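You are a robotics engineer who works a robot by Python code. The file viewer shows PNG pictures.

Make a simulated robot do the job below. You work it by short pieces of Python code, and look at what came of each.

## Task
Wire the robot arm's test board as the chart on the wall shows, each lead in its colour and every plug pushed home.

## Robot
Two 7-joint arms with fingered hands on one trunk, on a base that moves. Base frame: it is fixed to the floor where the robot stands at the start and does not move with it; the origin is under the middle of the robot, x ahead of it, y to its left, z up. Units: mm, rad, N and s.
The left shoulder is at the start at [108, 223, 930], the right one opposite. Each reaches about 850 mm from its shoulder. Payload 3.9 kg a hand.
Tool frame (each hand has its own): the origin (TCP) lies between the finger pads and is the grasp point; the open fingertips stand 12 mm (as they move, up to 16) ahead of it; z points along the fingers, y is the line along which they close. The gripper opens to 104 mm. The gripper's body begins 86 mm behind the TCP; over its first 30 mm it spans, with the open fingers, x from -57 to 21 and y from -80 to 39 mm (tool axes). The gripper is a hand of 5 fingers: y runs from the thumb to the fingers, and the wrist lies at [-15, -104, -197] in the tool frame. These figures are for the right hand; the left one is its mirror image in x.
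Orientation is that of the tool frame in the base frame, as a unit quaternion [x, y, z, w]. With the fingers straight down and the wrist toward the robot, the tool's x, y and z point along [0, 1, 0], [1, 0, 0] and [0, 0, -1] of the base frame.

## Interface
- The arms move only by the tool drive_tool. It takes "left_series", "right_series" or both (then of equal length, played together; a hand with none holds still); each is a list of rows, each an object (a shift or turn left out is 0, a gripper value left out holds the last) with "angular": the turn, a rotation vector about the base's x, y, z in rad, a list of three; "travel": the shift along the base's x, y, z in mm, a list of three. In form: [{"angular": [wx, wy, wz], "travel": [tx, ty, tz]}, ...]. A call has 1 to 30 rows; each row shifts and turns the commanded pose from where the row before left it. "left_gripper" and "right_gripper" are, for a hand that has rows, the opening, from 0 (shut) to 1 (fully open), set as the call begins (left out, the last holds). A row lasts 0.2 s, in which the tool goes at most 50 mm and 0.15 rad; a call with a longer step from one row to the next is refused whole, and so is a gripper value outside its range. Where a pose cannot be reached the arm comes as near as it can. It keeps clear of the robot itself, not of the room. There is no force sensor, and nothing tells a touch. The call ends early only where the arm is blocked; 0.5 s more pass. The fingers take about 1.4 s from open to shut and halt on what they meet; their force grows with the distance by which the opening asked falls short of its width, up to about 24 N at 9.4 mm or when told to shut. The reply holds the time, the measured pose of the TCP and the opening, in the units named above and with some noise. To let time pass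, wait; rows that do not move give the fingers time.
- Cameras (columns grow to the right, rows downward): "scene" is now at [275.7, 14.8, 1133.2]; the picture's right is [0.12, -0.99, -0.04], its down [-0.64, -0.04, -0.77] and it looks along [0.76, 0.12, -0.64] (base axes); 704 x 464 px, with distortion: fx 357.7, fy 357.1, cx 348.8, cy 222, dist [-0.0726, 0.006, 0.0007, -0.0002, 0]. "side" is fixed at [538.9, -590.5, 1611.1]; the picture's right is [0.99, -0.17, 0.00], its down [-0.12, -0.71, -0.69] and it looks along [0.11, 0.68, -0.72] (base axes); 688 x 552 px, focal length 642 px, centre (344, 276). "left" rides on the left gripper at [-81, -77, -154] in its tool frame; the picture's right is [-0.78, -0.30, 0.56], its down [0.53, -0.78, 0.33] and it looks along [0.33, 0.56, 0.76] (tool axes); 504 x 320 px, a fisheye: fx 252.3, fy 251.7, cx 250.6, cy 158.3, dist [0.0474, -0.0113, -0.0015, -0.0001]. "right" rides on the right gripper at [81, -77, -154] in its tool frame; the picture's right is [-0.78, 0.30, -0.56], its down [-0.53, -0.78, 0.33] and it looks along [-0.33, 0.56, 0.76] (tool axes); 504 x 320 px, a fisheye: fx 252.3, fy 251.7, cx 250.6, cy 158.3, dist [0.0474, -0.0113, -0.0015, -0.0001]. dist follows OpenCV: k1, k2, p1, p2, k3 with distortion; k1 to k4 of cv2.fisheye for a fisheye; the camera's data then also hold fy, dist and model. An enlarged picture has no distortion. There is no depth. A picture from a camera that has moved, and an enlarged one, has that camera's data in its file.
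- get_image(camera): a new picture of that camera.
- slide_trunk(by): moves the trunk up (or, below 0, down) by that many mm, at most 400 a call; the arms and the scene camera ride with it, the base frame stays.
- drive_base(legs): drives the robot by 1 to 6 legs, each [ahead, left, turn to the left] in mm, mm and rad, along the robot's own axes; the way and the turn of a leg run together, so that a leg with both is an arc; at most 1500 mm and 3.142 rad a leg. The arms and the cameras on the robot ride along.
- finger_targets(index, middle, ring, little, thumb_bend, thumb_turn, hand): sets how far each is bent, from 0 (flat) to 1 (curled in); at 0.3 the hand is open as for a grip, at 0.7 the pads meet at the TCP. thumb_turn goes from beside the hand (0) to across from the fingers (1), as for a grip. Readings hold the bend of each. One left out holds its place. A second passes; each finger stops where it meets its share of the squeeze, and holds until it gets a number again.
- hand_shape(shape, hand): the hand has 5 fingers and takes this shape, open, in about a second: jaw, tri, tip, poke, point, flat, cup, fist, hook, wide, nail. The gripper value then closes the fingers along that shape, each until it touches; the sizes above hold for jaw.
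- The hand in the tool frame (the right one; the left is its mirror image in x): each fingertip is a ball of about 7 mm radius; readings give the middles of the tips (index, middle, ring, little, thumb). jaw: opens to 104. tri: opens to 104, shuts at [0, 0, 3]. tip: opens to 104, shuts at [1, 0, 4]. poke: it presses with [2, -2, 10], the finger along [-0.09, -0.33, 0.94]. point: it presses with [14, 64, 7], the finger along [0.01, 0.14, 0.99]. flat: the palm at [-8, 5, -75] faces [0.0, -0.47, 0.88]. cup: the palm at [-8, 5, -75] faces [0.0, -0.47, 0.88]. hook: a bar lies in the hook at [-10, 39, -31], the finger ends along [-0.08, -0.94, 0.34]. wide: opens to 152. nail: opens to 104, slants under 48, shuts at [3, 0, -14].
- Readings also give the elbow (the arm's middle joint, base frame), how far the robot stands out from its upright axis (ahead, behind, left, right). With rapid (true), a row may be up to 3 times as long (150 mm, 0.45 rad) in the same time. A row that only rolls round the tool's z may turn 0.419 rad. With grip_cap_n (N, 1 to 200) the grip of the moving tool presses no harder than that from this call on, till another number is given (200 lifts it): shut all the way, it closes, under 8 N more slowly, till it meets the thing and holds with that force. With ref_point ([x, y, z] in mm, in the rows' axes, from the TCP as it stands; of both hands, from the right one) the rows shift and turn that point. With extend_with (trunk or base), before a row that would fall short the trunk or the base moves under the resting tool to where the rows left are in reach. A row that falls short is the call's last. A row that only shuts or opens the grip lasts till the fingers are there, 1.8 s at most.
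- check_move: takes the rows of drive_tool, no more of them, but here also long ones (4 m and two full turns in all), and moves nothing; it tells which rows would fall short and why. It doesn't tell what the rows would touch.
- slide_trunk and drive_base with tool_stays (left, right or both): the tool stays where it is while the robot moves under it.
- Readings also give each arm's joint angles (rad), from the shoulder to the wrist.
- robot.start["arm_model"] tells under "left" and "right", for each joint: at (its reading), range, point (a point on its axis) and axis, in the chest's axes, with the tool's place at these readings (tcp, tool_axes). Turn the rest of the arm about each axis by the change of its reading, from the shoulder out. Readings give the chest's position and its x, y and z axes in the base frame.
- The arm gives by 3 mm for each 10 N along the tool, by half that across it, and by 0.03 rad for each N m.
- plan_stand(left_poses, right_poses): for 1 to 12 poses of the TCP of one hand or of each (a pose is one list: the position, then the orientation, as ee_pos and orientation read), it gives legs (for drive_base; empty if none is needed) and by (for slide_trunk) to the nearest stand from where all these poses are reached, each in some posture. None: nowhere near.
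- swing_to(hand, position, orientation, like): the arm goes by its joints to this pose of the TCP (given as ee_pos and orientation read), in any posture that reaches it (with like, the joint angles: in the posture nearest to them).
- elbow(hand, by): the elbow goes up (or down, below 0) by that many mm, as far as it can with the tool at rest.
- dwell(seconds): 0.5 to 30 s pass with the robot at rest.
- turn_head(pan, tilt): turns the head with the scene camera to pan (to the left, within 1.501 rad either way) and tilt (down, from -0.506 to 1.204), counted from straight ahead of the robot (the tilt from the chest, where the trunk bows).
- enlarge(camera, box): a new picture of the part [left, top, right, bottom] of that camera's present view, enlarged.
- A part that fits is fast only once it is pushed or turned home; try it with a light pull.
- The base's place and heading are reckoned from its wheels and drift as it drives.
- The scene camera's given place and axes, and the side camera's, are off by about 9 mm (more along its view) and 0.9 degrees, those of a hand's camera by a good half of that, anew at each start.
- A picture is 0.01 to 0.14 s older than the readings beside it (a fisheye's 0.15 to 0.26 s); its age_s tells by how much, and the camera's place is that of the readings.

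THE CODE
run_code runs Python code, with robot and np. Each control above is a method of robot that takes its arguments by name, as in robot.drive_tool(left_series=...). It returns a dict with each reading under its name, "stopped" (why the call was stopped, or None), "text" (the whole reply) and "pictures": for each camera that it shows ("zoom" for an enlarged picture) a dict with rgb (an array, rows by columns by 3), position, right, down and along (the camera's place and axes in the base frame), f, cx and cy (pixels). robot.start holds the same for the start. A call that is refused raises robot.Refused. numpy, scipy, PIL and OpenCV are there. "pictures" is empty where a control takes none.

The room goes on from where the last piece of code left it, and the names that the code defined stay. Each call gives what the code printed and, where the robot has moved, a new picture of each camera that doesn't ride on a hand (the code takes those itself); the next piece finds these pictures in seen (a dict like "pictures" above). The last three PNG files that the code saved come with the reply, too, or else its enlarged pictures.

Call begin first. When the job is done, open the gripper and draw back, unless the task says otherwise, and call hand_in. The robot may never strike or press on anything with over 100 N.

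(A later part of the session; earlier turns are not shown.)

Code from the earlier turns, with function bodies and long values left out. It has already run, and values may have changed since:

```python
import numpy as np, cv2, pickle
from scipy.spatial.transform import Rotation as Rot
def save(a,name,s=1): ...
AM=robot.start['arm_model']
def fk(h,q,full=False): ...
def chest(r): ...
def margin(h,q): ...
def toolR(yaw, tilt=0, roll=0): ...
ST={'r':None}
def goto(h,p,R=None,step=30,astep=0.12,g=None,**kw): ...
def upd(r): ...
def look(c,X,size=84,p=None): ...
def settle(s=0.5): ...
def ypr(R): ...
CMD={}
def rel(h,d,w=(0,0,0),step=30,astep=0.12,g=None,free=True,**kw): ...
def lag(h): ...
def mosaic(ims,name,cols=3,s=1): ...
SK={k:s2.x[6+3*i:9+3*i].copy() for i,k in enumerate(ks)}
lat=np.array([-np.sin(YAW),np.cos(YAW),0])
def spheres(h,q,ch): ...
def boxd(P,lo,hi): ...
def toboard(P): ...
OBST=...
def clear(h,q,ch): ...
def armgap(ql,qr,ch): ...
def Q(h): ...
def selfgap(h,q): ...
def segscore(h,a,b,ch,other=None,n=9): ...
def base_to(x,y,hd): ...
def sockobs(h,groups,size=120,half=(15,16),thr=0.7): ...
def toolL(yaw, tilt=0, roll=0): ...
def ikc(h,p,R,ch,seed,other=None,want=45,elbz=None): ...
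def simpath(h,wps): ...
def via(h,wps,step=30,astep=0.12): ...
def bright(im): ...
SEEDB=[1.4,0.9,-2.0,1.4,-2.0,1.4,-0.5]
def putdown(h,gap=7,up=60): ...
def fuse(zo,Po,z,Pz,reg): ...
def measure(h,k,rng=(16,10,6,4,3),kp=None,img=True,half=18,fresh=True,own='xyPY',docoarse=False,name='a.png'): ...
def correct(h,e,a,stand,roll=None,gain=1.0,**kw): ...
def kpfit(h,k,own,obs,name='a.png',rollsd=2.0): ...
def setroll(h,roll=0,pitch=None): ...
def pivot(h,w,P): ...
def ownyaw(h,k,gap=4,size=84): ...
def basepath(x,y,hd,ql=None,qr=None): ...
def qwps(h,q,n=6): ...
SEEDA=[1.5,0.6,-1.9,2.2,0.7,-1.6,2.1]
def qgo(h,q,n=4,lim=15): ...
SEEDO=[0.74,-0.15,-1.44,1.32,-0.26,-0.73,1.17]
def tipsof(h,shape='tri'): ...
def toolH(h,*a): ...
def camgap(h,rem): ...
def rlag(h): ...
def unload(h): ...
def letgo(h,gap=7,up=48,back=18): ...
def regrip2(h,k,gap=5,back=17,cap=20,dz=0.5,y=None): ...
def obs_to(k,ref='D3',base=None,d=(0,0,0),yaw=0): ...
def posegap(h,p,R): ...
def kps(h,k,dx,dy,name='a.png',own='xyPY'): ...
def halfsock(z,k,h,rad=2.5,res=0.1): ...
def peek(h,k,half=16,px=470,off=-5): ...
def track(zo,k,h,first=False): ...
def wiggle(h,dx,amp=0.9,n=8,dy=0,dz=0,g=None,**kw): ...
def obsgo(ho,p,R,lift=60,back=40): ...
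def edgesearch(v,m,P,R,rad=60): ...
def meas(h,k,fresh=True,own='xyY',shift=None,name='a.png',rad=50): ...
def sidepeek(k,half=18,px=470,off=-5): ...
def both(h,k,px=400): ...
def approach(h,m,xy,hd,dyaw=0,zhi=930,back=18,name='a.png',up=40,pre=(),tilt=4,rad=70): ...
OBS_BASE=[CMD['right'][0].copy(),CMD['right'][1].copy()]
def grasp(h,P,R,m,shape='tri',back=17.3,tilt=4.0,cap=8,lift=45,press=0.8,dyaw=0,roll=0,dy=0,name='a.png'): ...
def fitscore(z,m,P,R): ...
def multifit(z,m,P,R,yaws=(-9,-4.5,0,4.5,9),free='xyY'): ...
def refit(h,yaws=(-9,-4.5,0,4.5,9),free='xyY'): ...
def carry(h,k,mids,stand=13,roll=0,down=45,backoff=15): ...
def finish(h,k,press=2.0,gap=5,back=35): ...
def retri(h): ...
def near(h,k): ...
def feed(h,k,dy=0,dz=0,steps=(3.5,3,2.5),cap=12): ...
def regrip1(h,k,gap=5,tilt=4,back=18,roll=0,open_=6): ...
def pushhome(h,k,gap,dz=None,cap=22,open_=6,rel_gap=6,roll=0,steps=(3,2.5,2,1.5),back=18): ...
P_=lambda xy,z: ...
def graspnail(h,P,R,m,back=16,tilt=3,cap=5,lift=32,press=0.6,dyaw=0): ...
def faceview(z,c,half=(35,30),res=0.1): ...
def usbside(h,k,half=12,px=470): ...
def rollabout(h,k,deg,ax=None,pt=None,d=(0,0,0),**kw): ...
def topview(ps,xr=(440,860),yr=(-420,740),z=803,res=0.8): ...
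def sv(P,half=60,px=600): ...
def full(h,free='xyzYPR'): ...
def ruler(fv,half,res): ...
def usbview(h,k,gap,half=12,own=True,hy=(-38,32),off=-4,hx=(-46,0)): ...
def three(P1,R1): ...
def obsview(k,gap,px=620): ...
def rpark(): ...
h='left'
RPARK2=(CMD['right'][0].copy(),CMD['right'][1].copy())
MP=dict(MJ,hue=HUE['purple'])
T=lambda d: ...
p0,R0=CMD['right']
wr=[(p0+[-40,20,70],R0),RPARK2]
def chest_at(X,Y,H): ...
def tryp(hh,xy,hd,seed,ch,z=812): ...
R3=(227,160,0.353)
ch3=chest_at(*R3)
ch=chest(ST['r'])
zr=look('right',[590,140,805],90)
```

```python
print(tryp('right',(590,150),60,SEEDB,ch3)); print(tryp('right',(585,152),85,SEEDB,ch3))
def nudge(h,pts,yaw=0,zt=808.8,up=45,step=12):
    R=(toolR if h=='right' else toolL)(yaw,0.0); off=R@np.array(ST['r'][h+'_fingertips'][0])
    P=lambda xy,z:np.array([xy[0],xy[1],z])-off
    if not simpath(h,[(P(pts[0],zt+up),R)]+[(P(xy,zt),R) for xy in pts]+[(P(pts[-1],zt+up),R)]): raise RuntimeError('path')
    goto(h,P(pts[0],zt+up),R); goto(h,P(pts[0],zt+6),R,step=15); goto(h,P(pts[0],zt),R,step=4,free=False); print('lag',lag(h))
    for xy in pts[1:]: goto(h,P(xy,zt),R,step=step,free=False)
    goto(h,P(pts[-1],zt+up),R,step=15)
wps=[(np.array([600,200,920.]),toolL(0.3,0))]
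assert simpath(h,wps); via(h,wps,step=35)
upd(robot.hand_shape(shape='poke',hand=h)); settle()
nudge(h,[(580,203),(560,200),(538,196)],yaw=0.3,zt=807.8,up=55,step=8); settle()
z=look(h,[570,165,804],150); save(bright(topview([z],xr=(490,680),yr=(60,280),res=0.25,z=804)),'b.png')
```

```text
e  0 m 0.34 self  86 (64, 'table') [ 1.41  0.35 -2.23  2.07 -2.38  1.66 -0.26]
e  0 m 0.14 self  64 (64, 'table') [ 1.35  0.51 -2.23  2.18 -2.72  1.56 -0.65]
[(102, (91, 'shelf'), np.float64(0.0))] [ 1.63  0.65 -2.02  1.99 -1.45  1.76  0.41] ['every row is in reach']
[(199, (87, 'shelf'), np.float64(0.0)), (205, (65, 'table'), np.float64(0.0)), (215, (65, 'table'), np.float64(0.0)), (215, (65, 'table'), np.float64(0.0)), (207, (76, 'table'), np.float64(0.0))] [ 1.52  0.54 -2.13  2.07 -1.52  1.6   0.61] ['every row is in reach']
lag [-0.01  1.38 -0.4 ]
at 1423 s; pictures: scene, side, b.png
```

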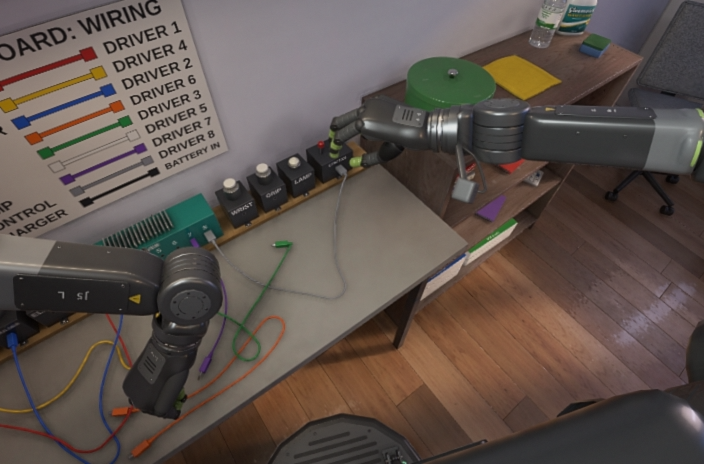

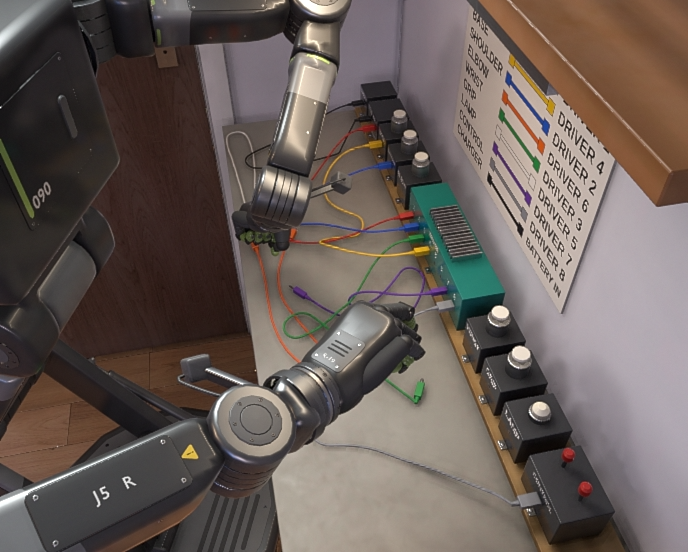

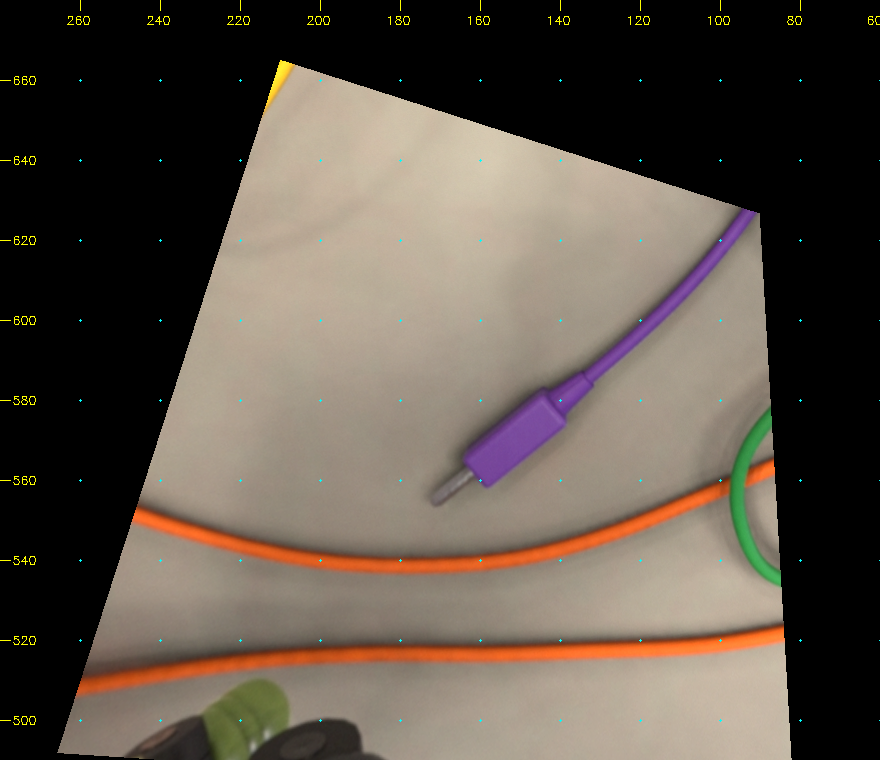

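```python
rel(h,[10,0,25]); upd(robot.hand_shape(shape='tri',hand=h)); rel(h,[0,0,0],g=17/104,grip_cap_n=8)
P1,R1=approach(h,MP,(562,161),131,rad=50,zhi=890); print(P1,ypr(R1))
```

```text
[(195, (118, 'shelf'), np.float64(0.0)), (270, (103, 'table'), np.float64(0.0))] [ 1.39  0.89 -1.95  1.82 -1.09  0.94  1.7 ] ['every row is in reach']
fit n 115 inl 0.83 pos [564.17 161.47 804.  ] ypr [128.46  -0.     0.  ] {}
[ 1.39  0.89 -1.94  1.83 -1.09  0.95  1.71] (np.float64(31.41314720268838), 'table')
[564.17 161.47 804.  ] [128.46  -0.     0.  ]
at 1431 s; pictures: scene, side, a.png
```

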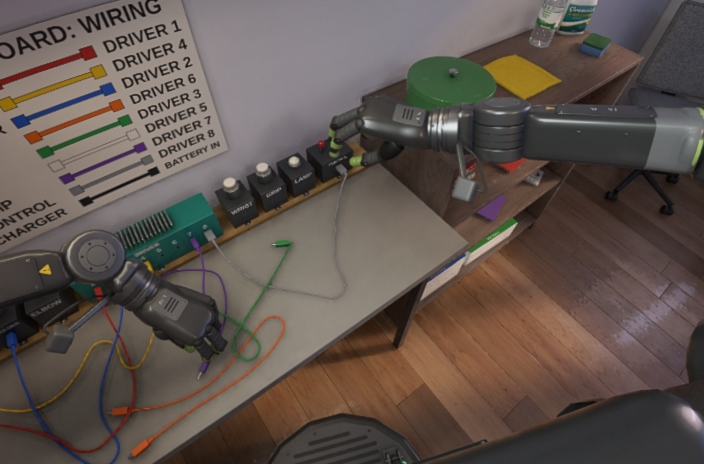

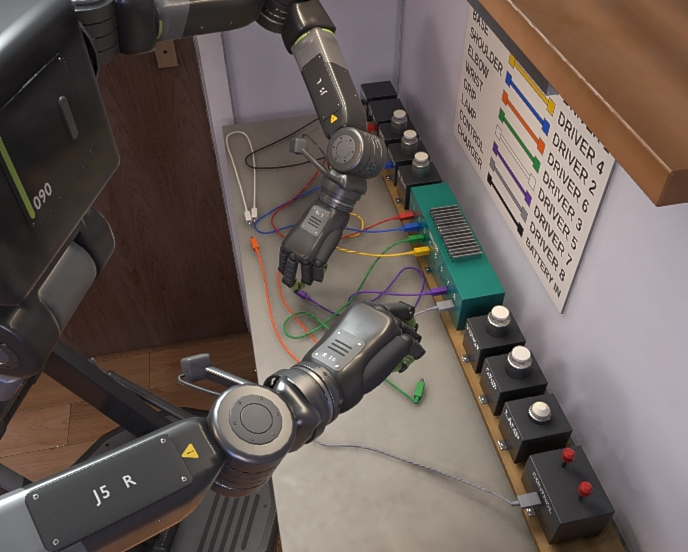

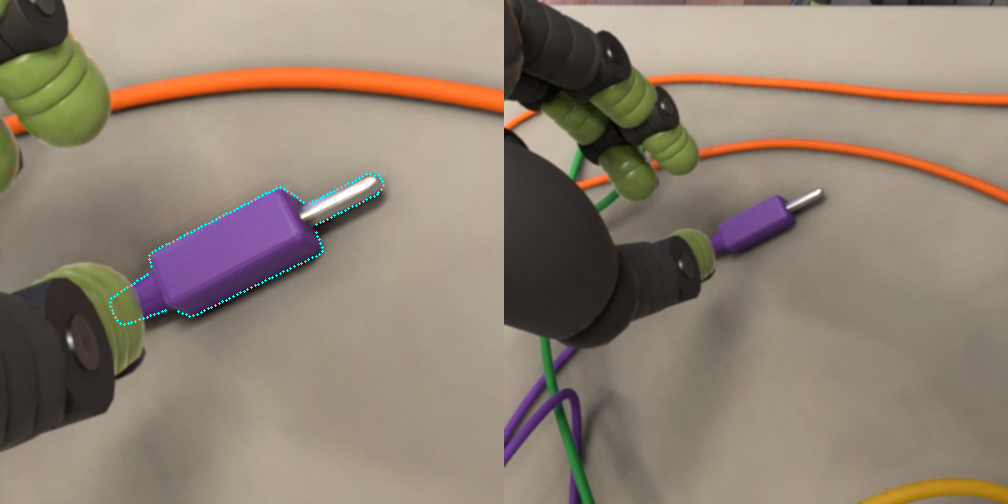

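```python
grasp(h,P1,R1,MP,back=17.5,tilt=4,lift=35,name='b.png')
wps=[(np.array([585,260,885.]),T(100)),(np.array([605,380,920.]),T(80)),(np.array([615,470,930.]),T(70))]
assert simpath(h,wps); ims=[]
for w in wps:
    via(h,[w],step=18); settle(); zc=look('scene',[650,120,805],200); ims.append(bright(topview([zc],xr=(490,810),yr=(-130,350),res=0.7,z=805)))
mosaic(ims,'a.png',cols=2); print(ST['r']['left_width'])
```

```text
descend [(810.0, -1.1), (808.5, 0.8), (807.0, 0.4), (805.5, 1.9), (804.0, 3.4)] contact 807.4
fit n 86 inl 0.97 pos [564.95 160.58 804.  ] ypr [123.85  -0.     0.  ] {}
width 5.4
multifit 143 [565.44 162.03 836.84] [123.5   0.   -0.2]
[ 18.52  25.54 198.96]
[(305, (105, 'table'), np.float64(0.0)), (371, (124, 'left'), np.float64(0.0)), (454, (92, 'left'), np.float64(0.0))] [ 1.64  1.47 -1.99  1.82 -1.48  1.84  0.39] ['every row is in reach']
4.1
at 1448 s; pictures: scene, side, b.png, a.png
```

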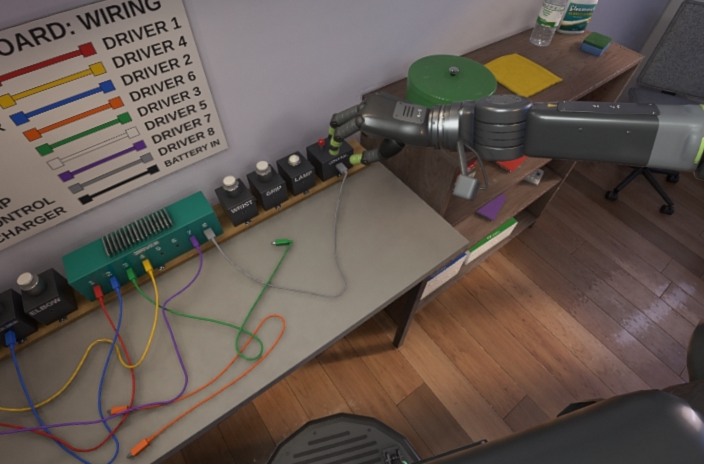

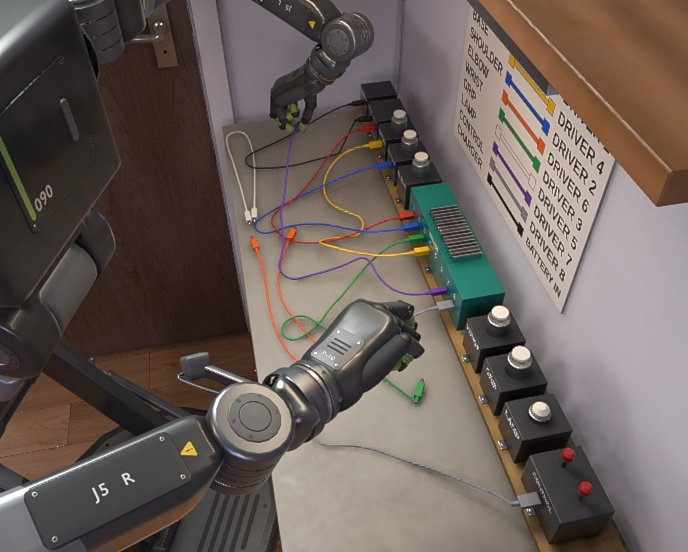

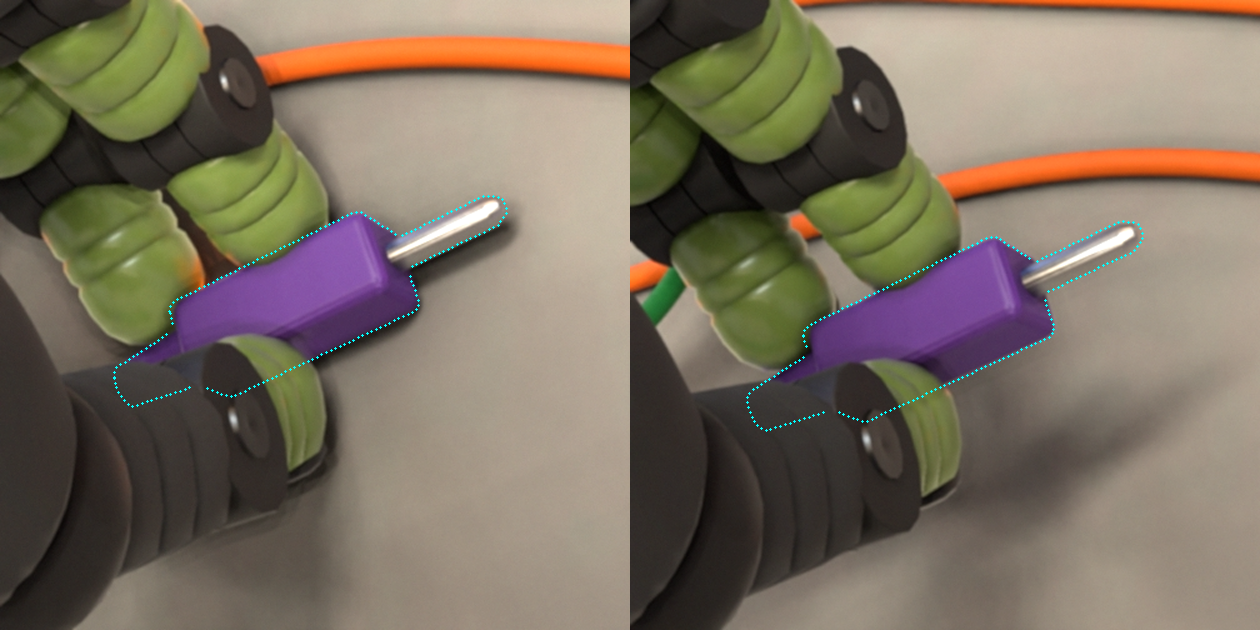

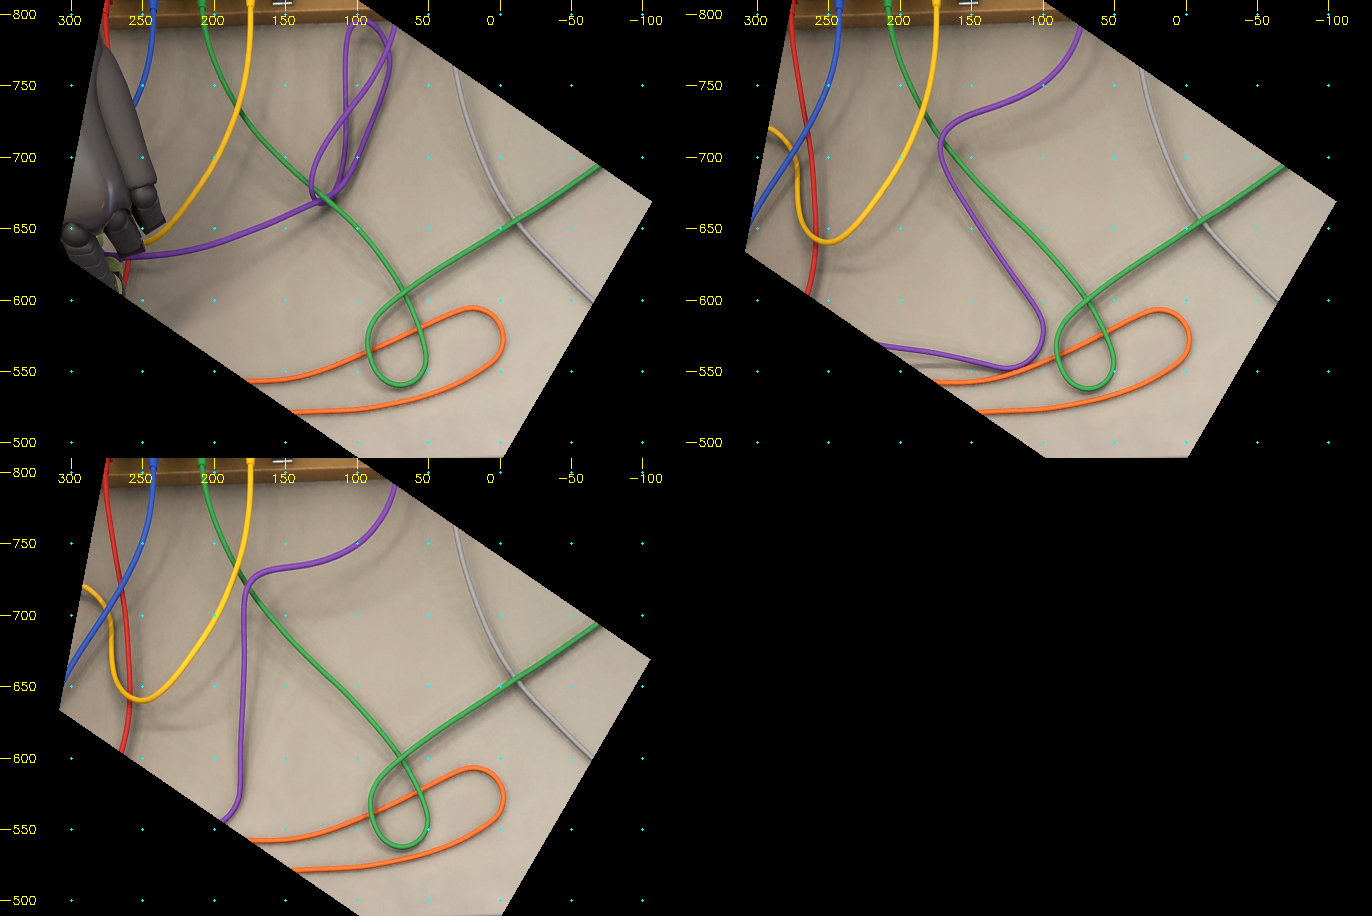

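```python
wps=[(np.array([620,320,960.]),T(55)),(np.array([630,170,965.]),T(35)),(np.array([680,62,930.]),T(20)),(np.array([680,60,865.]),T(18))]
assert simpath(h,wps); via(h,wps,step=20); settle()
zr=look('right',[640,120,805],200); zc=look('scene',[600,200,803],260)
mosaic([cv2.resize(bright(x['rgb']),(700,700)) for x in (zr,zc)],'a.png'); print(ST['r']['left_width'])
```

```text
[(344, (100, 'left'), np.float64(0.0)), (178, (108, 'shelf'), np.float64(0.0)), (66, (109, 'back'), np.float64(0.0)), (60, (109, 'back'), np.float64(0.0))] [ 1.41  0.2  -1.88  1.26 -1.57  1.84  0.22] ['every row is in reach']
5.0
at 1455 s; pictures: scene, side, a.png
```

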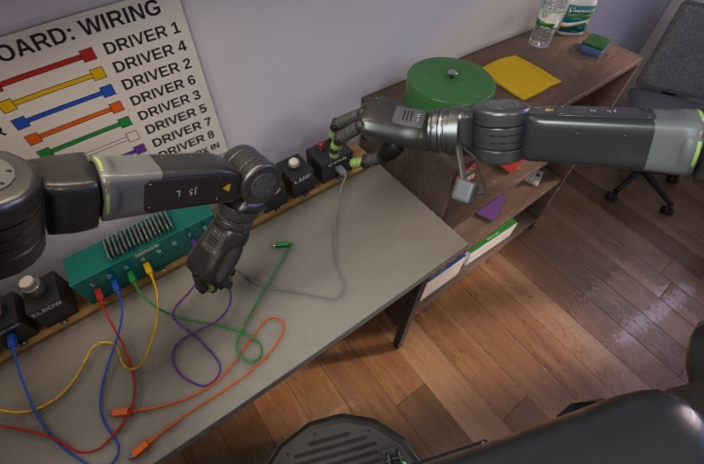

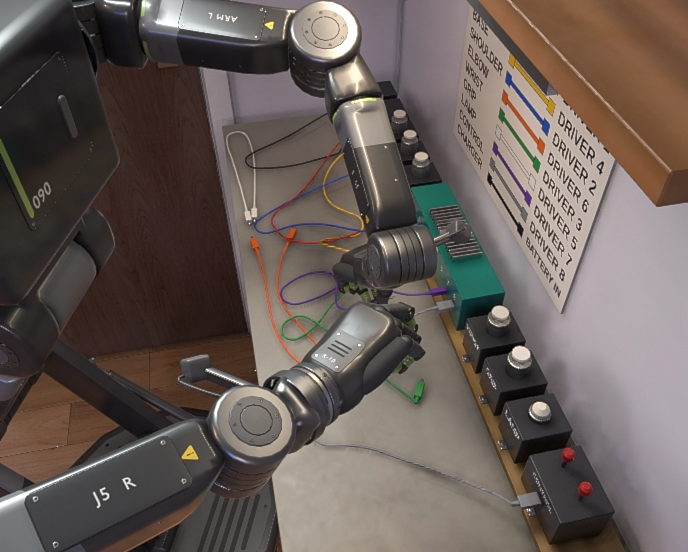

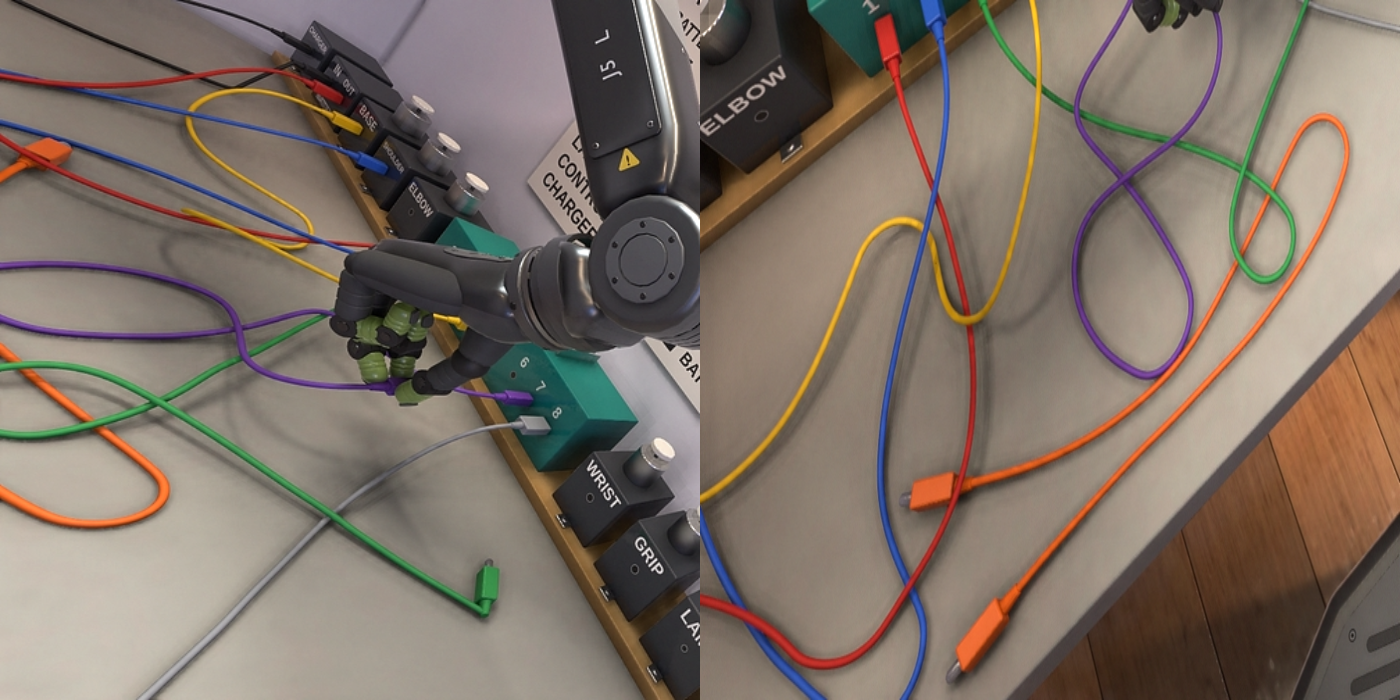

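```python
putdown(h,gap=7,up=70); wps=[(CMD[h][0]+[-40,200,50],CMD[h][1])]
assert simpath(h,wps); via(h,wps,step=30); settle()
zr=look('right',[660,60,805],200); save(bright(topview([zr],xr=(520,800),yr=(-130,230),res=0.4,z=805)),'a.png')
print(basepath(*R3))
```

```text
[(97, (78, 'shelf'), np.float64(0.0))] [ 1.75  0.81 -2.13  2.02 -1.54  1.76  0.3 ] ['every row is in reach']
{'left': (-2, 'left', np.float64(0.35)), 'right': (127, 'shelf', np.float64(0.35))}
at 1463 s; pictures: scene, side, a.png
```

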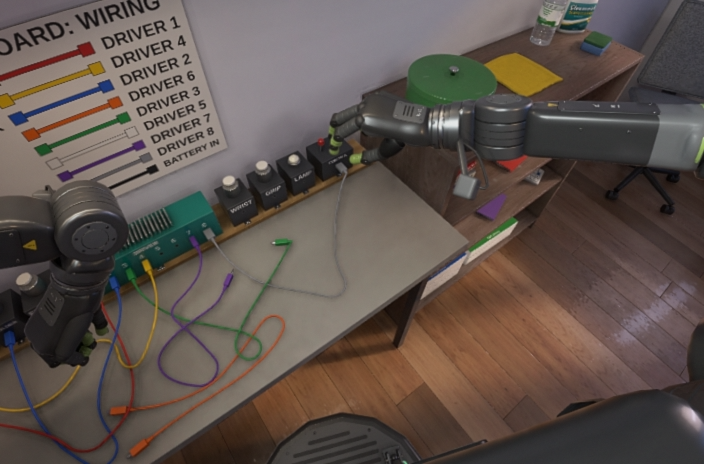

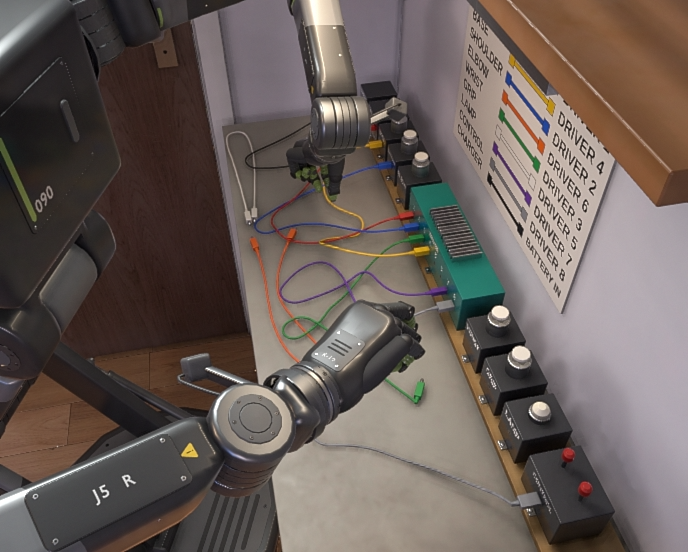

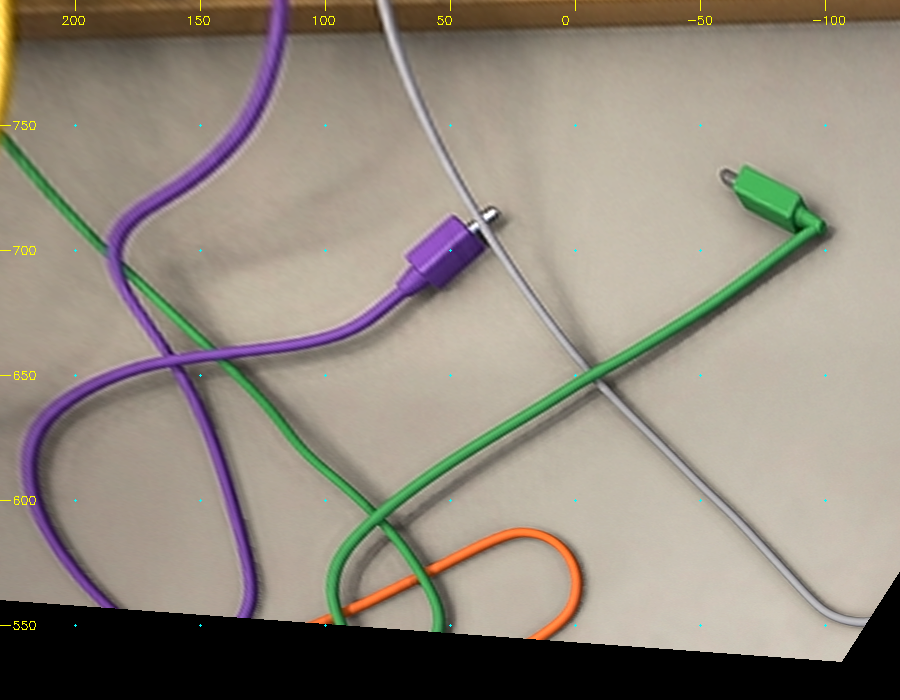

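```python
Mb=np.eye(3)-2*np.outer(lat,lat); Mx=np.diag([-1.,1,1])
def obs_left(k,ref='D3',base=None,d=None):
    Mb=np.eye(3)-2*np.outer(lat,lat)
    p,R=obs_to(k,ref,base,d=(-lat*80+[0,0,5]) if d is None else d); return SK[k]+Mb@(p-SK[k]),Mb@R@Mx
QR={}; QL={}
for nm,xy,hd,z in [('white',(498,382),-87,812),('whiteup',(520,350),-70,930),('D5',SK['D5'][:2]-[20,0],-3,849),('GR',SK['GR'][:2]-[20,0],-3,849),('LA',SK['LA'][:2]-[20,0],-3,849),('WR',SK['WR'][:2]-[20,0],-3,849),('green',(720,-82),62,812),('purple',(695,52),-45,812)]:
    QR[nm],e=ikc('right',np.array([xy[0],xy[1],z]),toolH('right',np.radians(hd),np.radians(4)),ch3,SEEDB)
for kk in ['LA','GR','WR','D5']:
    for tag,pr in [('far',obs_left(kk)),('base',obs_left(kk,'BASE',OBS_BASE,d=np.zeros(3)))]:
        q,e=ikc('left',*pr,ch3,[0.9,0,-1.5,1.3,-0.2,-0.3,1.0]); QL[kk,tag]=q
        print(kk,tag,pr[0].round(),q,round(e,1),clear('left',q,ch3),'gap',round(armgap(q,QR[kk],ch3)),'green',round(armgap(q,QR['green'],ch3)),'purple',round(armgap(q,QR['purple'],ch3)),'self',round(selfgap('left',q)))
from scipy.optimize import minimize
rg=np.array(AM['left']['range']); rs_=np.random.RandomState(0); best=[]
for i in range(2500):
    q=np.array([rs_.uniform(0.3,2.0),rs_.uniform(-0.2,1.0),rs_.uniform(-2.2,-0.8),rs_.uniform(0.8,2.4),rs_.uniform(-0.6,0.6),rs_.uniform(-0.9,0.9),1.0])
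    s=min(clear('left',q,ch3)[0],armgap(q,QR['white'],ch3),armgap(q,QR['whiteup'],ch3),selfgap('left',q)+20); best.append((s,q))
best.sort(key=lambda t:-t[0])
for s,q in best[:8]:
    x,Rr=fk('left',q); print(round(s),q,(ch3[1]@x+ch3[0]).round(),clear('left',q,ch3),round(segscore('left',q,QL['D5','far'],ch3)),round(segscore('left',q,QL['WR','far'],ch3)))
```

```text
LA far [734. 110. 888.] [ 0.99  0.12 -1.58  1.39 -0.   -0.27  1.05] 0.0 (np.float64(40.21297540790322), 'boxes') gap 147 green 66 purple -59 self 146
LA base [741.  63. 912.] [ 0.91  0.03 -1.47  1.27 -0.36 -0.06  1.26] 0.0 (np.float64(44.66003248517106), 'boxes') gap 97 green 29 purple -69 self 120
GR far [731. 186. 888.] [ 1.04  0.3  -1.6   1.47 -0.01 -0.17  1.11] 0.0 (np.float64(40.21161292794272), 'boxes') gap 147 green 132 purple -2 self 182
GR base [739. 139. 912.] [ 0.93  0.21 -1.46  1.36 -0.13  0.03  1.07] 0.0 (np.float64(44.65743011405999), 'boxes') gap 97 green 88 purple -42 self 154
WR far [729. 261. 888.] [ 1.24  0.44 -1.87  1.49 -1.34 -0.16  2.63] 0.0 (np.float64(40.22609538974075), 'boxes') gap 147 green 200 purple 61 self 221
WR base [736. 214. 912.] [ 0.96  0.37 -1.46  1.4  -0.12  0.15  1.09] 0.0 (np.float64(44.65633914830542), 'boxes') gap 97 green 154 purple 11 self 186
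D5 far [724. 440. 888.] [ 1.49  0.59 -2.3   1.28  0.94  0.58  0.57] 0.0 (np.float64(39.964651508480074), 'left') gap 147 green 372 purple 221 self 253
D5 base [731. 393. 912.] [ 1.35  0.58 -2.06  1.23  0.72  0.67  0.64] 0.0 (np.float64(44.25215672750721), 'handle') gap 97 green 326 purple 172 self 247
123 [ 1.89  0.28 -0.84  1.76 -0.35  0.05  1.  ] [ 512.  138. 1659.] (np.float64(123.08858565185449), 'left') -53 -53
119 [ 1.97  0.3  -0.84  1.39 -0.25 -0.33  1.  ] [ 652.  326. 1766.] (np.float64(119.45096928787814), 'left') -67 -70
111 [ 1.91  0.32 -0.96  1.72 -0.11 -0.28  1.  ] [ 608.  185. 1651.] (np.float64(111.07482114249103), 'left') -46 -69
110 [ 1.78  0.31 -0.81  1.69  0.47 -0.02  1.  ] [ 569.  187. 1648.] (np.float64(110.24320314832971), 'left') -52 -64
104 [ 1.94  0.34 -0.83  1.1  -0.02 -0.6   1.  ] [ 759.  528. 1711.] (np.float64(103.98212942066925), 'shelf') -68 -70
101 [ 1.94 -0.07 -0.92  1.39 -0.03 -0.13  1.  ] [ 623.   39. 1653.] (np.float64(101.16721079102663), 'shelf') -51 -61
94 [ 1.89  0.23 -0.89  1.42 -0.1   0.08  1.  ] [ 644.  193. 1680.] (np.float64(93.59474911749473), 'shelf') -59 -70
92 [ 0.37  0.41 -2.16  0.9  -0.15 -0.79  1.  ] [244. 526. 453.] (np.float64(91.70255690935136), 'handle') -63 -64
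at 1463 s; pictures: none, as the robot has not moved
```

```python
qo=np.array([1.15,0.55,-1.7,1.5,0.0,0.0,1.1])
for kk in ['WR','D5']:
    q,e=ikc('left',*obs_left(kk),ch3,qo); print(kk,q,e,clear('left',q,ch3),armgap(q,QR['white'],ch3))
best=[]
for i in range(5000):
    q=np.array([rs_.uniform(0.6,2.3),rs_.uniform(0.0,1.2),rs_.uniform(-2.5,-1.0),rs_.uniform(0.5,2.0),rs_.uniform(-1.0,1.0),rs_.uniform(-1.2,1.2),1.0])
    x,Rr=fk('left',q); P=ch3[1]@x+ch3[0]
    if not 900<P[2]<1330: continue
    s=min(clear('left',q,ch3)[0],armgap(q,QR['white'],ch3),armgap(q,QR['whiteup'],ch3),selfgap('left',q)+20); best.append((s,q,P))
best.sort(key=lambda t:-t[0])
for s,q,P in best[:10]: print(round(s),q,P.round(),clear('left',q,ch3),round(segscore('left',q,QL['D5','far'],ch3)),round(segscore('left',q,QL['GR','far'],ch3)))
```

```text
WR [ 1.24  0.44 -1.87  1.49 -1.34 -0.16  2.63] 0.039003207280007085 (np.float64(40.22613874707724), 'boxes') -91.08479311273368
D5 [ 1.49  0.59 -2.3   1.28  0.94  0.58  0.57] 0.01643470618225182 (np.float64(39.98051234227876), 'left') 10.360449406594725
71 [ 1.95  0.41 -2.34  0.96 -0.26  0.87  1.  ] [ 794.  538. 1077.] (np.float64(71.37101887972729), 'back') 38 15
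62 [ 1.49  0.48 -1.18  0.92 -0.47  1.05  1.  ] [ 815.  429. 1233.] (np.float64(61.91234775620208), 'back') 40 33
55 [ 1.62  0.45 -2.3   0.89  0.63  1.12  1.  ] [ 765.  440. 1033.] (np.float64(55.136533915482914), 'left') 37 25
51 [ 2.05  0.57 -2.27  1.24  0.17  0.48  1.  ] [ 813.  507. 1176.] (np.float64(51.19321217221136), 'left') 39 28
51 [ 1.9   0.54 -2.43  1.29 -0.97  1.    1.  ] [650. 626. 940.] (np.float64(50.95144268115803), 'left') 40 40
50 [ 1.64  0.34 -2.12  0.81  0.03  1.    1.  ] [ 794.  425. 1007.] (np.float64(66.38980981254146), 'back') 34 8
50 [ 1.55  0.52 -1.35  1.55  0.81 -0.32  1.  ] [ 819.  323. 1253.] (np.float64(49.94080045319163), 'back') 34 35
50 [ 1.97  0.59 -1.41  1.87 -0.07  1.2   1.  ] [ 446.  198. 1321.] (np.float64(49.82674253309335), 'left') 40 40
49 [ 2.27  0.55 -2.45  1.71 -0.88 -0.64  1.  ] [ 801.  477. 1319.] (np.float64(48.58087806918752), 'shelf') 37 27
47 [ 2.04  0.58 -2.48  1.39 -0.66  0.66  1.  ] [ 708.  583. 1004.] (np.float64(47.127268910547514), 'left') 39 35
at 1463 s; pictures: none, as the robot has not moved
```

```python
QLPARK=np.array([1.95,0.41,-2.34,0.96,-0.26,0.87,1.0]); ch=chest(ST['r']); ql=Q('left'); qr=Q('right'); print(ql,qr)
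chs=[chest_at(227,90+70*s,-0.353) for s in (0,0.5,1)]+[chest_at(227,160,H) for H in np.linspace(-0.353,0.353,7)]
best=[]
for i in range(1500):
    q=np.array([rs_.uniform(1.1,2.0),rs_.uniform(0.0,0.8),rs_.uniform(-2.4,-1.4),rs_.uniform(1.2,2.3),rs_.uniform(-1.4,-0.2),rs_.uniform(0.3,1.5),0.7])
    s=min(armgap(q,qr,ch),selfgap('left',q)+20,clear('left',q,ch3)[0],clear('left',q,ch)[0])
    if s<45: continue
    s=min([s]+[clear('left',q,c)[0] for c in chs]); best.append((s,q))
best.sort(key=lambda t:-t[0])
for s,q in best[:8]:
    x,Rr=fk('left',q); print(round(s),q,(ch[1]@x+ch[0]).round(),(ch3[1]@x+ch3[0]).round(),round(segscore('left',ql,q,ch,qr)),round(segscore('left',q,QL['D5','far'],ch3,qr)),round(segscore('left',q,QLPARK,ch3,qr)))
```

```text
[ 1.74  0.81 -2.13  2.02 -1.53  1.76  0.3 ] [ 1.69  1.09 -1.97  1.96  0.18  0.14  1.15]
100 [ 1.44  0.2  -1.85  1.86 -1.35  0.77  0.7 ] [ 428. -139.  924.] [530. 114. 924.] 67 40 70
97 [ 1.55  0.35 -1.41  2.03 -1.29  1.41  0.7 ] [ 477.  -66. 1063.] [ 520.  202. 1063.] 79 40 59
96 [ 1.5   0.36 -1.85  1.93 -1.36  0.56  0.7 ] [ 485. -144.  964.] [576. 147. 964.] 78 40 70
96 [ 1.58  0.34 -1.99  1.59 -0.67  1.35  0.7 ] [511.   5. 930.] [500. 278. 931.] 79 40 70
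95 [ 1.61  0.28 -1.74  1.79 -0.92  1.33  0.7 ] [470. -44. 992.] [501. 214. 992.] 78 40 66
94 [ 1.42  0.33 -1.48  1.84 -1.36  1.26  0.7 ] [ 513. -110. 1006.] [ 575.  192. 1006.] 79 40 62
93 [ 1.56  0.37 -1.72  1.62 -0.57  1.39  0.7 ] [ 487.  -46. 1028.] [ 515.  223. 1028.] 79 40 59
93 [ 1.53  0.35 -1.8   2.   -0.81  0.56  0.7 ] [ 402. -130. 1020.] [ 504.  104. 1020.] 79 40 34
at 1463 s; pictures: none, as the robot has not moved
```

```python
QLTRAV=np.array([1.56,0.37,-1.72,1.62,-0.7,1.35,0.7])
print(segscore('left',Q('left'),QLTRAV,ch,Q('right')))
qgo('left',QLTRAV,n=3); settle(); print(Q('left'),basepath(*R3))
```

```text
79.3458375883526
   [ 1.67  0.68 -1.97  1.9  -1.26  1.64  0.45] 87 shelf
   [ 1.59  0.53 -1.82  1.77 -1.    1.5   0.59] 100 shelf
   [ 1.53  0.38 -1.68  1.63 -0.73  1.37  0.73] 117 shelf
[ 1.53  0.38 -1.68  1.63 -0.73  1.36  0.73] {'left': (93, 'left', np.float64(0.35)), 'right': (127, 'shelf', np.float64(0.35))}
at 1467 s; pictures: scene, side
```

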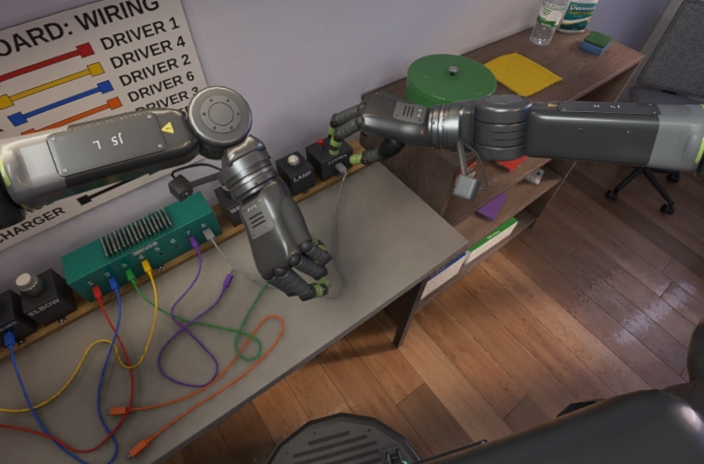

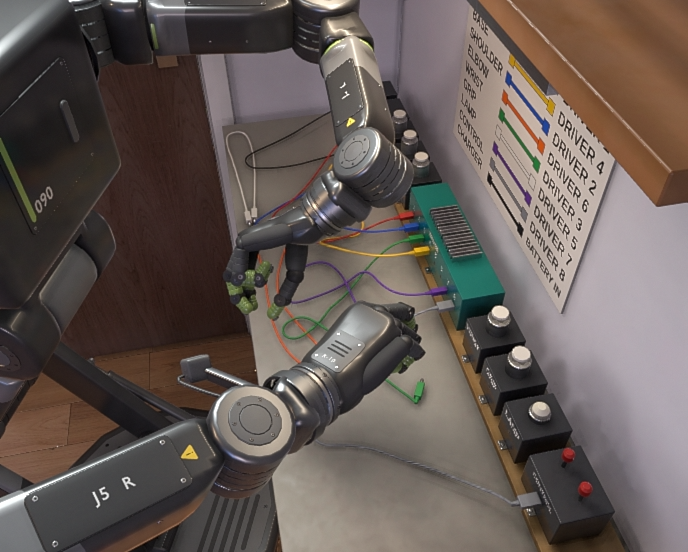

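```python
SK_L={k_:v.copy() for k_,v in SK.items()}
base_to(*R3); upd(robot.turn_head(pan=-0.5,tilt=0.9))
ch=chest(ST['r']); print(Q('left'),Q('right'),clear('left',Q('left'),ch),clear('right',Q('right'),ch))
```

```text
[228.6, 159.4, 0.339] [520.0, 336.0, 387.0, 581.0]
[ 1.53  0.38 -1.68  1.63 -0.73  1.37  0.73] [ 1.68  1.09 -1.97  1.97  0.18  0.13  1.14] (np.float64(97.0476779348337), 'left') (np.float64(127.78297712759229), 'shelf')
at 1472 s; pictures: scene, side
```

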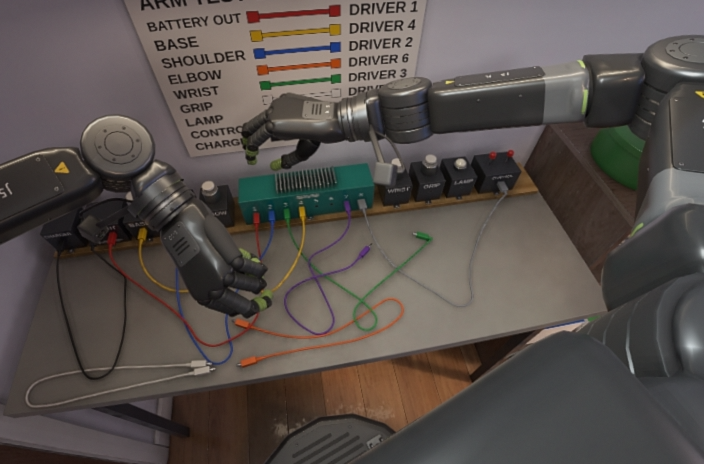

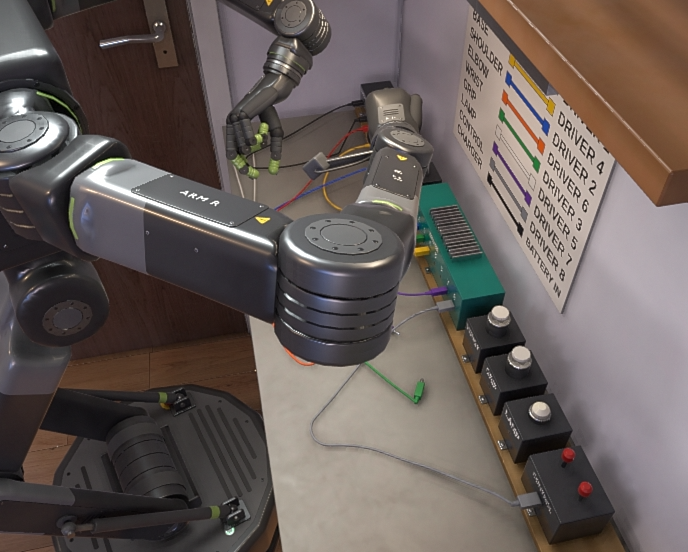

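```python
h='right'; ch3=chest(ST['r'])
qB,e=ikc('right',np.array([660,-100,950.]),toolH('right',np.radians(0),np.radians(4)),ch3,SEEDB); print(qB,e,clear('right',qB,ch3))
qr=Q('right'); ql=Q('left')
print('direct',segscore('right',qr,qB,ch3,ql,n=15))
for qm in [[1.6,1.1,-1.97,2.0,-0.3,0.6,0.7],[1.6,1.1,-1.97,2.0,0.0,0.7,0.8],[1.5,1.1,-1.9,2.0,-0.8,0.7,0.6]]:
    qm=np.array(qm); x,Rr=fk('right',qm); print(qm,(ch3[1]@x+ch3[0]).round(),segscore('right',qr,qm,ch3,ql),segscore('right',qm,qB,ch3,ql))
```

```text
[ 1.8   1.13 -2.15  2.17 -1.89  1.84 -0.16] 0.008139073313269659 (np.float64(124.91770561407043), 'shelf')
direct 33.96288401458531
[ 1.6   1.1  -1.97  2.   -0.3   0.6   0.7 ] [ 621.  193. 1009.] 28.89322251783176 27.438626784034824
[ 1.6   1.1  -1.97  2.    0.    0.7   0.8 ] [ 590.  201. 1047.] 10.058559265495106 10.058559265495106
[ 1.5  1.1 -1.9  2.  -0.8  0.7  0.6] [622. 165. 953.] 37.91454890670883 37.91454890670883
at 1472 s; pictures: none, as the robot has not moved
```

```python
p0,R0=CMD['right']; print(p0); wps=[(np.array([700,60,1060.]),R0)]
assert simpath('right',wps); via('right',wps,step=40); settle(); qr=Q('right'); print(qr)
print('direct',segscore('right',qr,qB,ch3,ql,n=15))
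for s in np.linspace(0,1,7):
    q=qr*(1-s)+qB*s; x,Rr=fk('right',q); print(q,(ch3[1]@x+ch3[0]).round(),clear('right',q,ch3),round(selfgap('right',q)),round(armgap(ql,q,ch3)))
```

```text
[ 723.7  210.5 1059.9]
[(111, (136, 'shelf'), np.float64(0.0))] [ 2.04  1.53 -2.31  2.02 -0.18  0.5   1.37] ['every row is in reach']
[ 1.99  1.54 -2.26  2.02 -0.19  0.5   1.38]
direct 108.01794832823884
[ 1.99  1.54 -2.26  2.02 -0.19  0.5   1.38] [ 700.   59. 1060.] (np.float64(160.65636854184288), 'back') 236 188
[ 1.96  1.47 -2.24  2.05 -0.47  0.72  1.12] [ 651.   65. 1024.] (np.float64(181.76505819635406), 'boxes') 233 143
[ 1.93  1.4  -2.22  2.07 -0.76  0.94  0.87] [616.  48. 986.] (np.float64(163.87379276973263), 'table') 188 129
[ 1.9   1.34 -2.2   2.1  -1.04  1.17  0.61] [599.  15. 953.] (np.float64(131.2897706428323), 'table') 174 160
[ 1.86  1.27 -2.18  2.12 -1.32  1.39  0.35] [603. -28. 933.] (np.float64(111.41933006342106), 'table') 191 211
[ 1.83  1.2  -2.17  2.15 -1.6   1.62  0.1 ] [625. -69. 932.] (np.float64(109.5114121674435), 'table') 227 203
[ 1.8   1.13 -2.15  2.17 -1.89  1.84 -0.16] [ 660. -100.  950.] (np.float64(124.91770561407043), 'shelf') 210 178
at 1474 s; pictures: scene, side
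```

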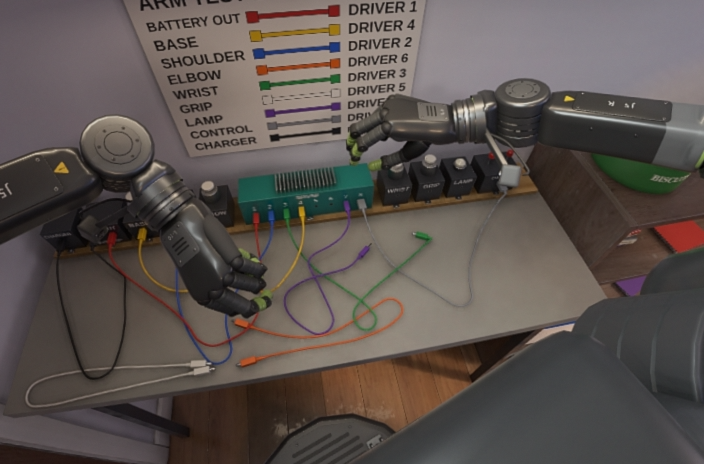

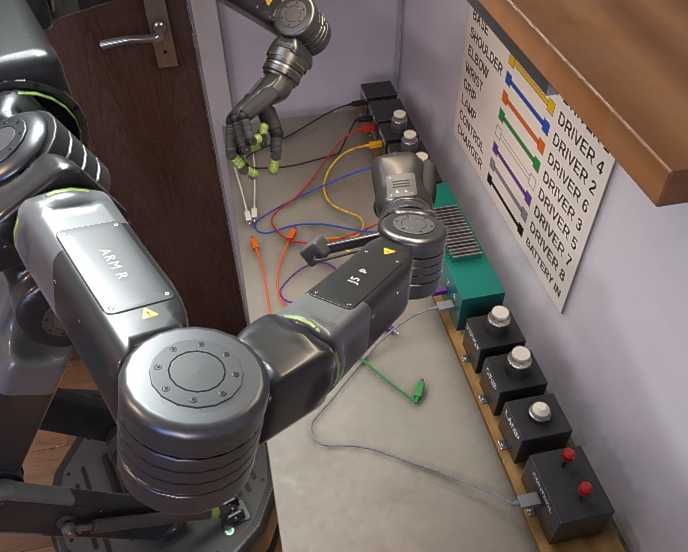

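```python
qgo('right',qB,n=4); settle()
pL,RL=obs_left('WR'); q1,e=ikc('left',pL+[-40,0,60],RL,ch3,QL['GR','far']); print(q1,e,clear('left',q1,ch3),segscore('left',Q('left'),q1,ch3,Q('right'),n=15))
```

```text
[ 1.94  1.45 -2.23  2.07 -0.62  0.83  0.99] 183 table
   [ 1.91  1.35 -2.21  2.1  -1.04  1.18  0.61] 131 table
   [ 1.9   1.24 -2.21  2.15 -1.45  1.51  0.22] 109 table
   [ 1.93  1.12 -2.26  2.19 -1.84  1.81 -0.15] 119 shelf
[ 1.33  0.59 -1.85  1.79 -0.48 -0.21  1.79] 0.0003720831748110764 (np.float64(44.95198065875036), 'handle') 44.95198065875036
at 1482 s; pictures: scene, side
```

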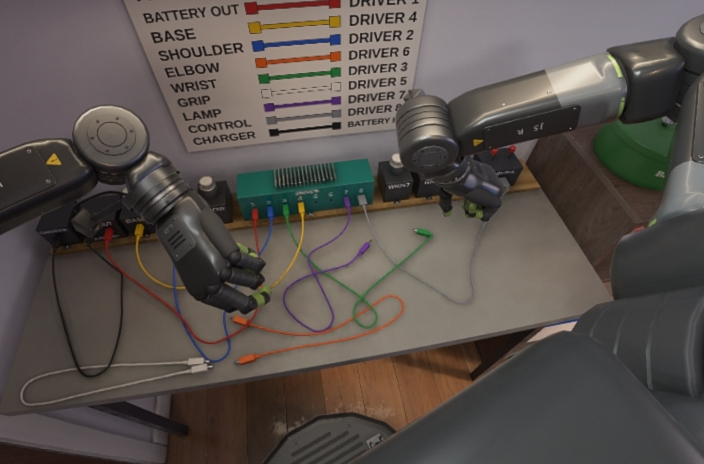

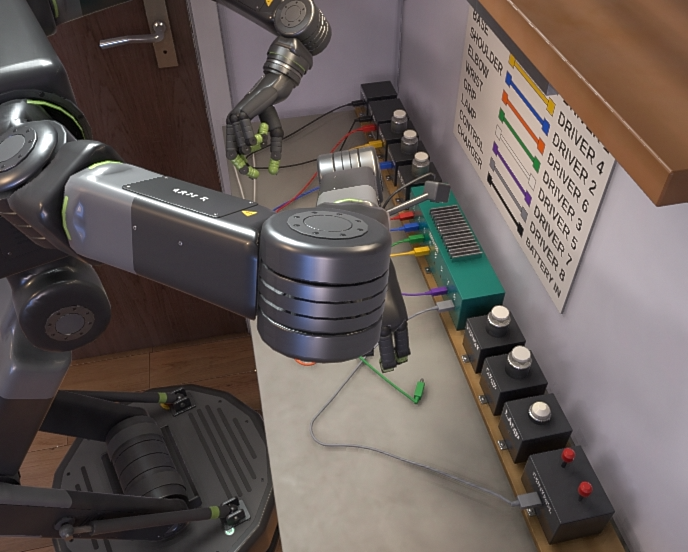

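```python
q1,e=ikc('left',pL+[-30,-60,70],RL,ch3,QL['GR','far'],want=70); print(q1,e,clear('left',q1,ch3),segscore('left',Q('left'),q1,ch3,Q('right'),n=15))
qgo('left',q1,n=4,lim=30); settle()
o1=sockobs('left',[['D5','D6'],['WR'],['GR'],['LA']]); print(len(o1))
z=look('left',SK['WR'],250); save(bright(z['rgb']),'a.png')
```

```text
[ 1.37  0.43 -1.87  1.77 -0.29 -0.33  1.68] 0.0001907958169083959 (np.float64(69.9718947889113), 'handle') 69.9718947889113
   [ 1.44  0.39 -1.67  1.67 -0.68  0.97  1.01] 94 left
   [ 1.38  0.41 -1.7   1.7  -0.64  0.55  1.29] 78 handle
   [ 1.38  0.42 -1.8   1.73 -0.53  0.1   1.55] 74 handle
   [ 1.35  0.43 -1.87  1.76 -0.31 -0.33  1.68] 65 handle
   D5 0.87 [-5.   0.4]   D6 0.87 [-5.1  0.2]   WR 0.8 [-5.8 -0.5]   GR 0.74 [-6.7 -0.9]   LA 0.74 [-7.1 -1.2]
5
at 1488 s; pictures: scene, side, a.png
```

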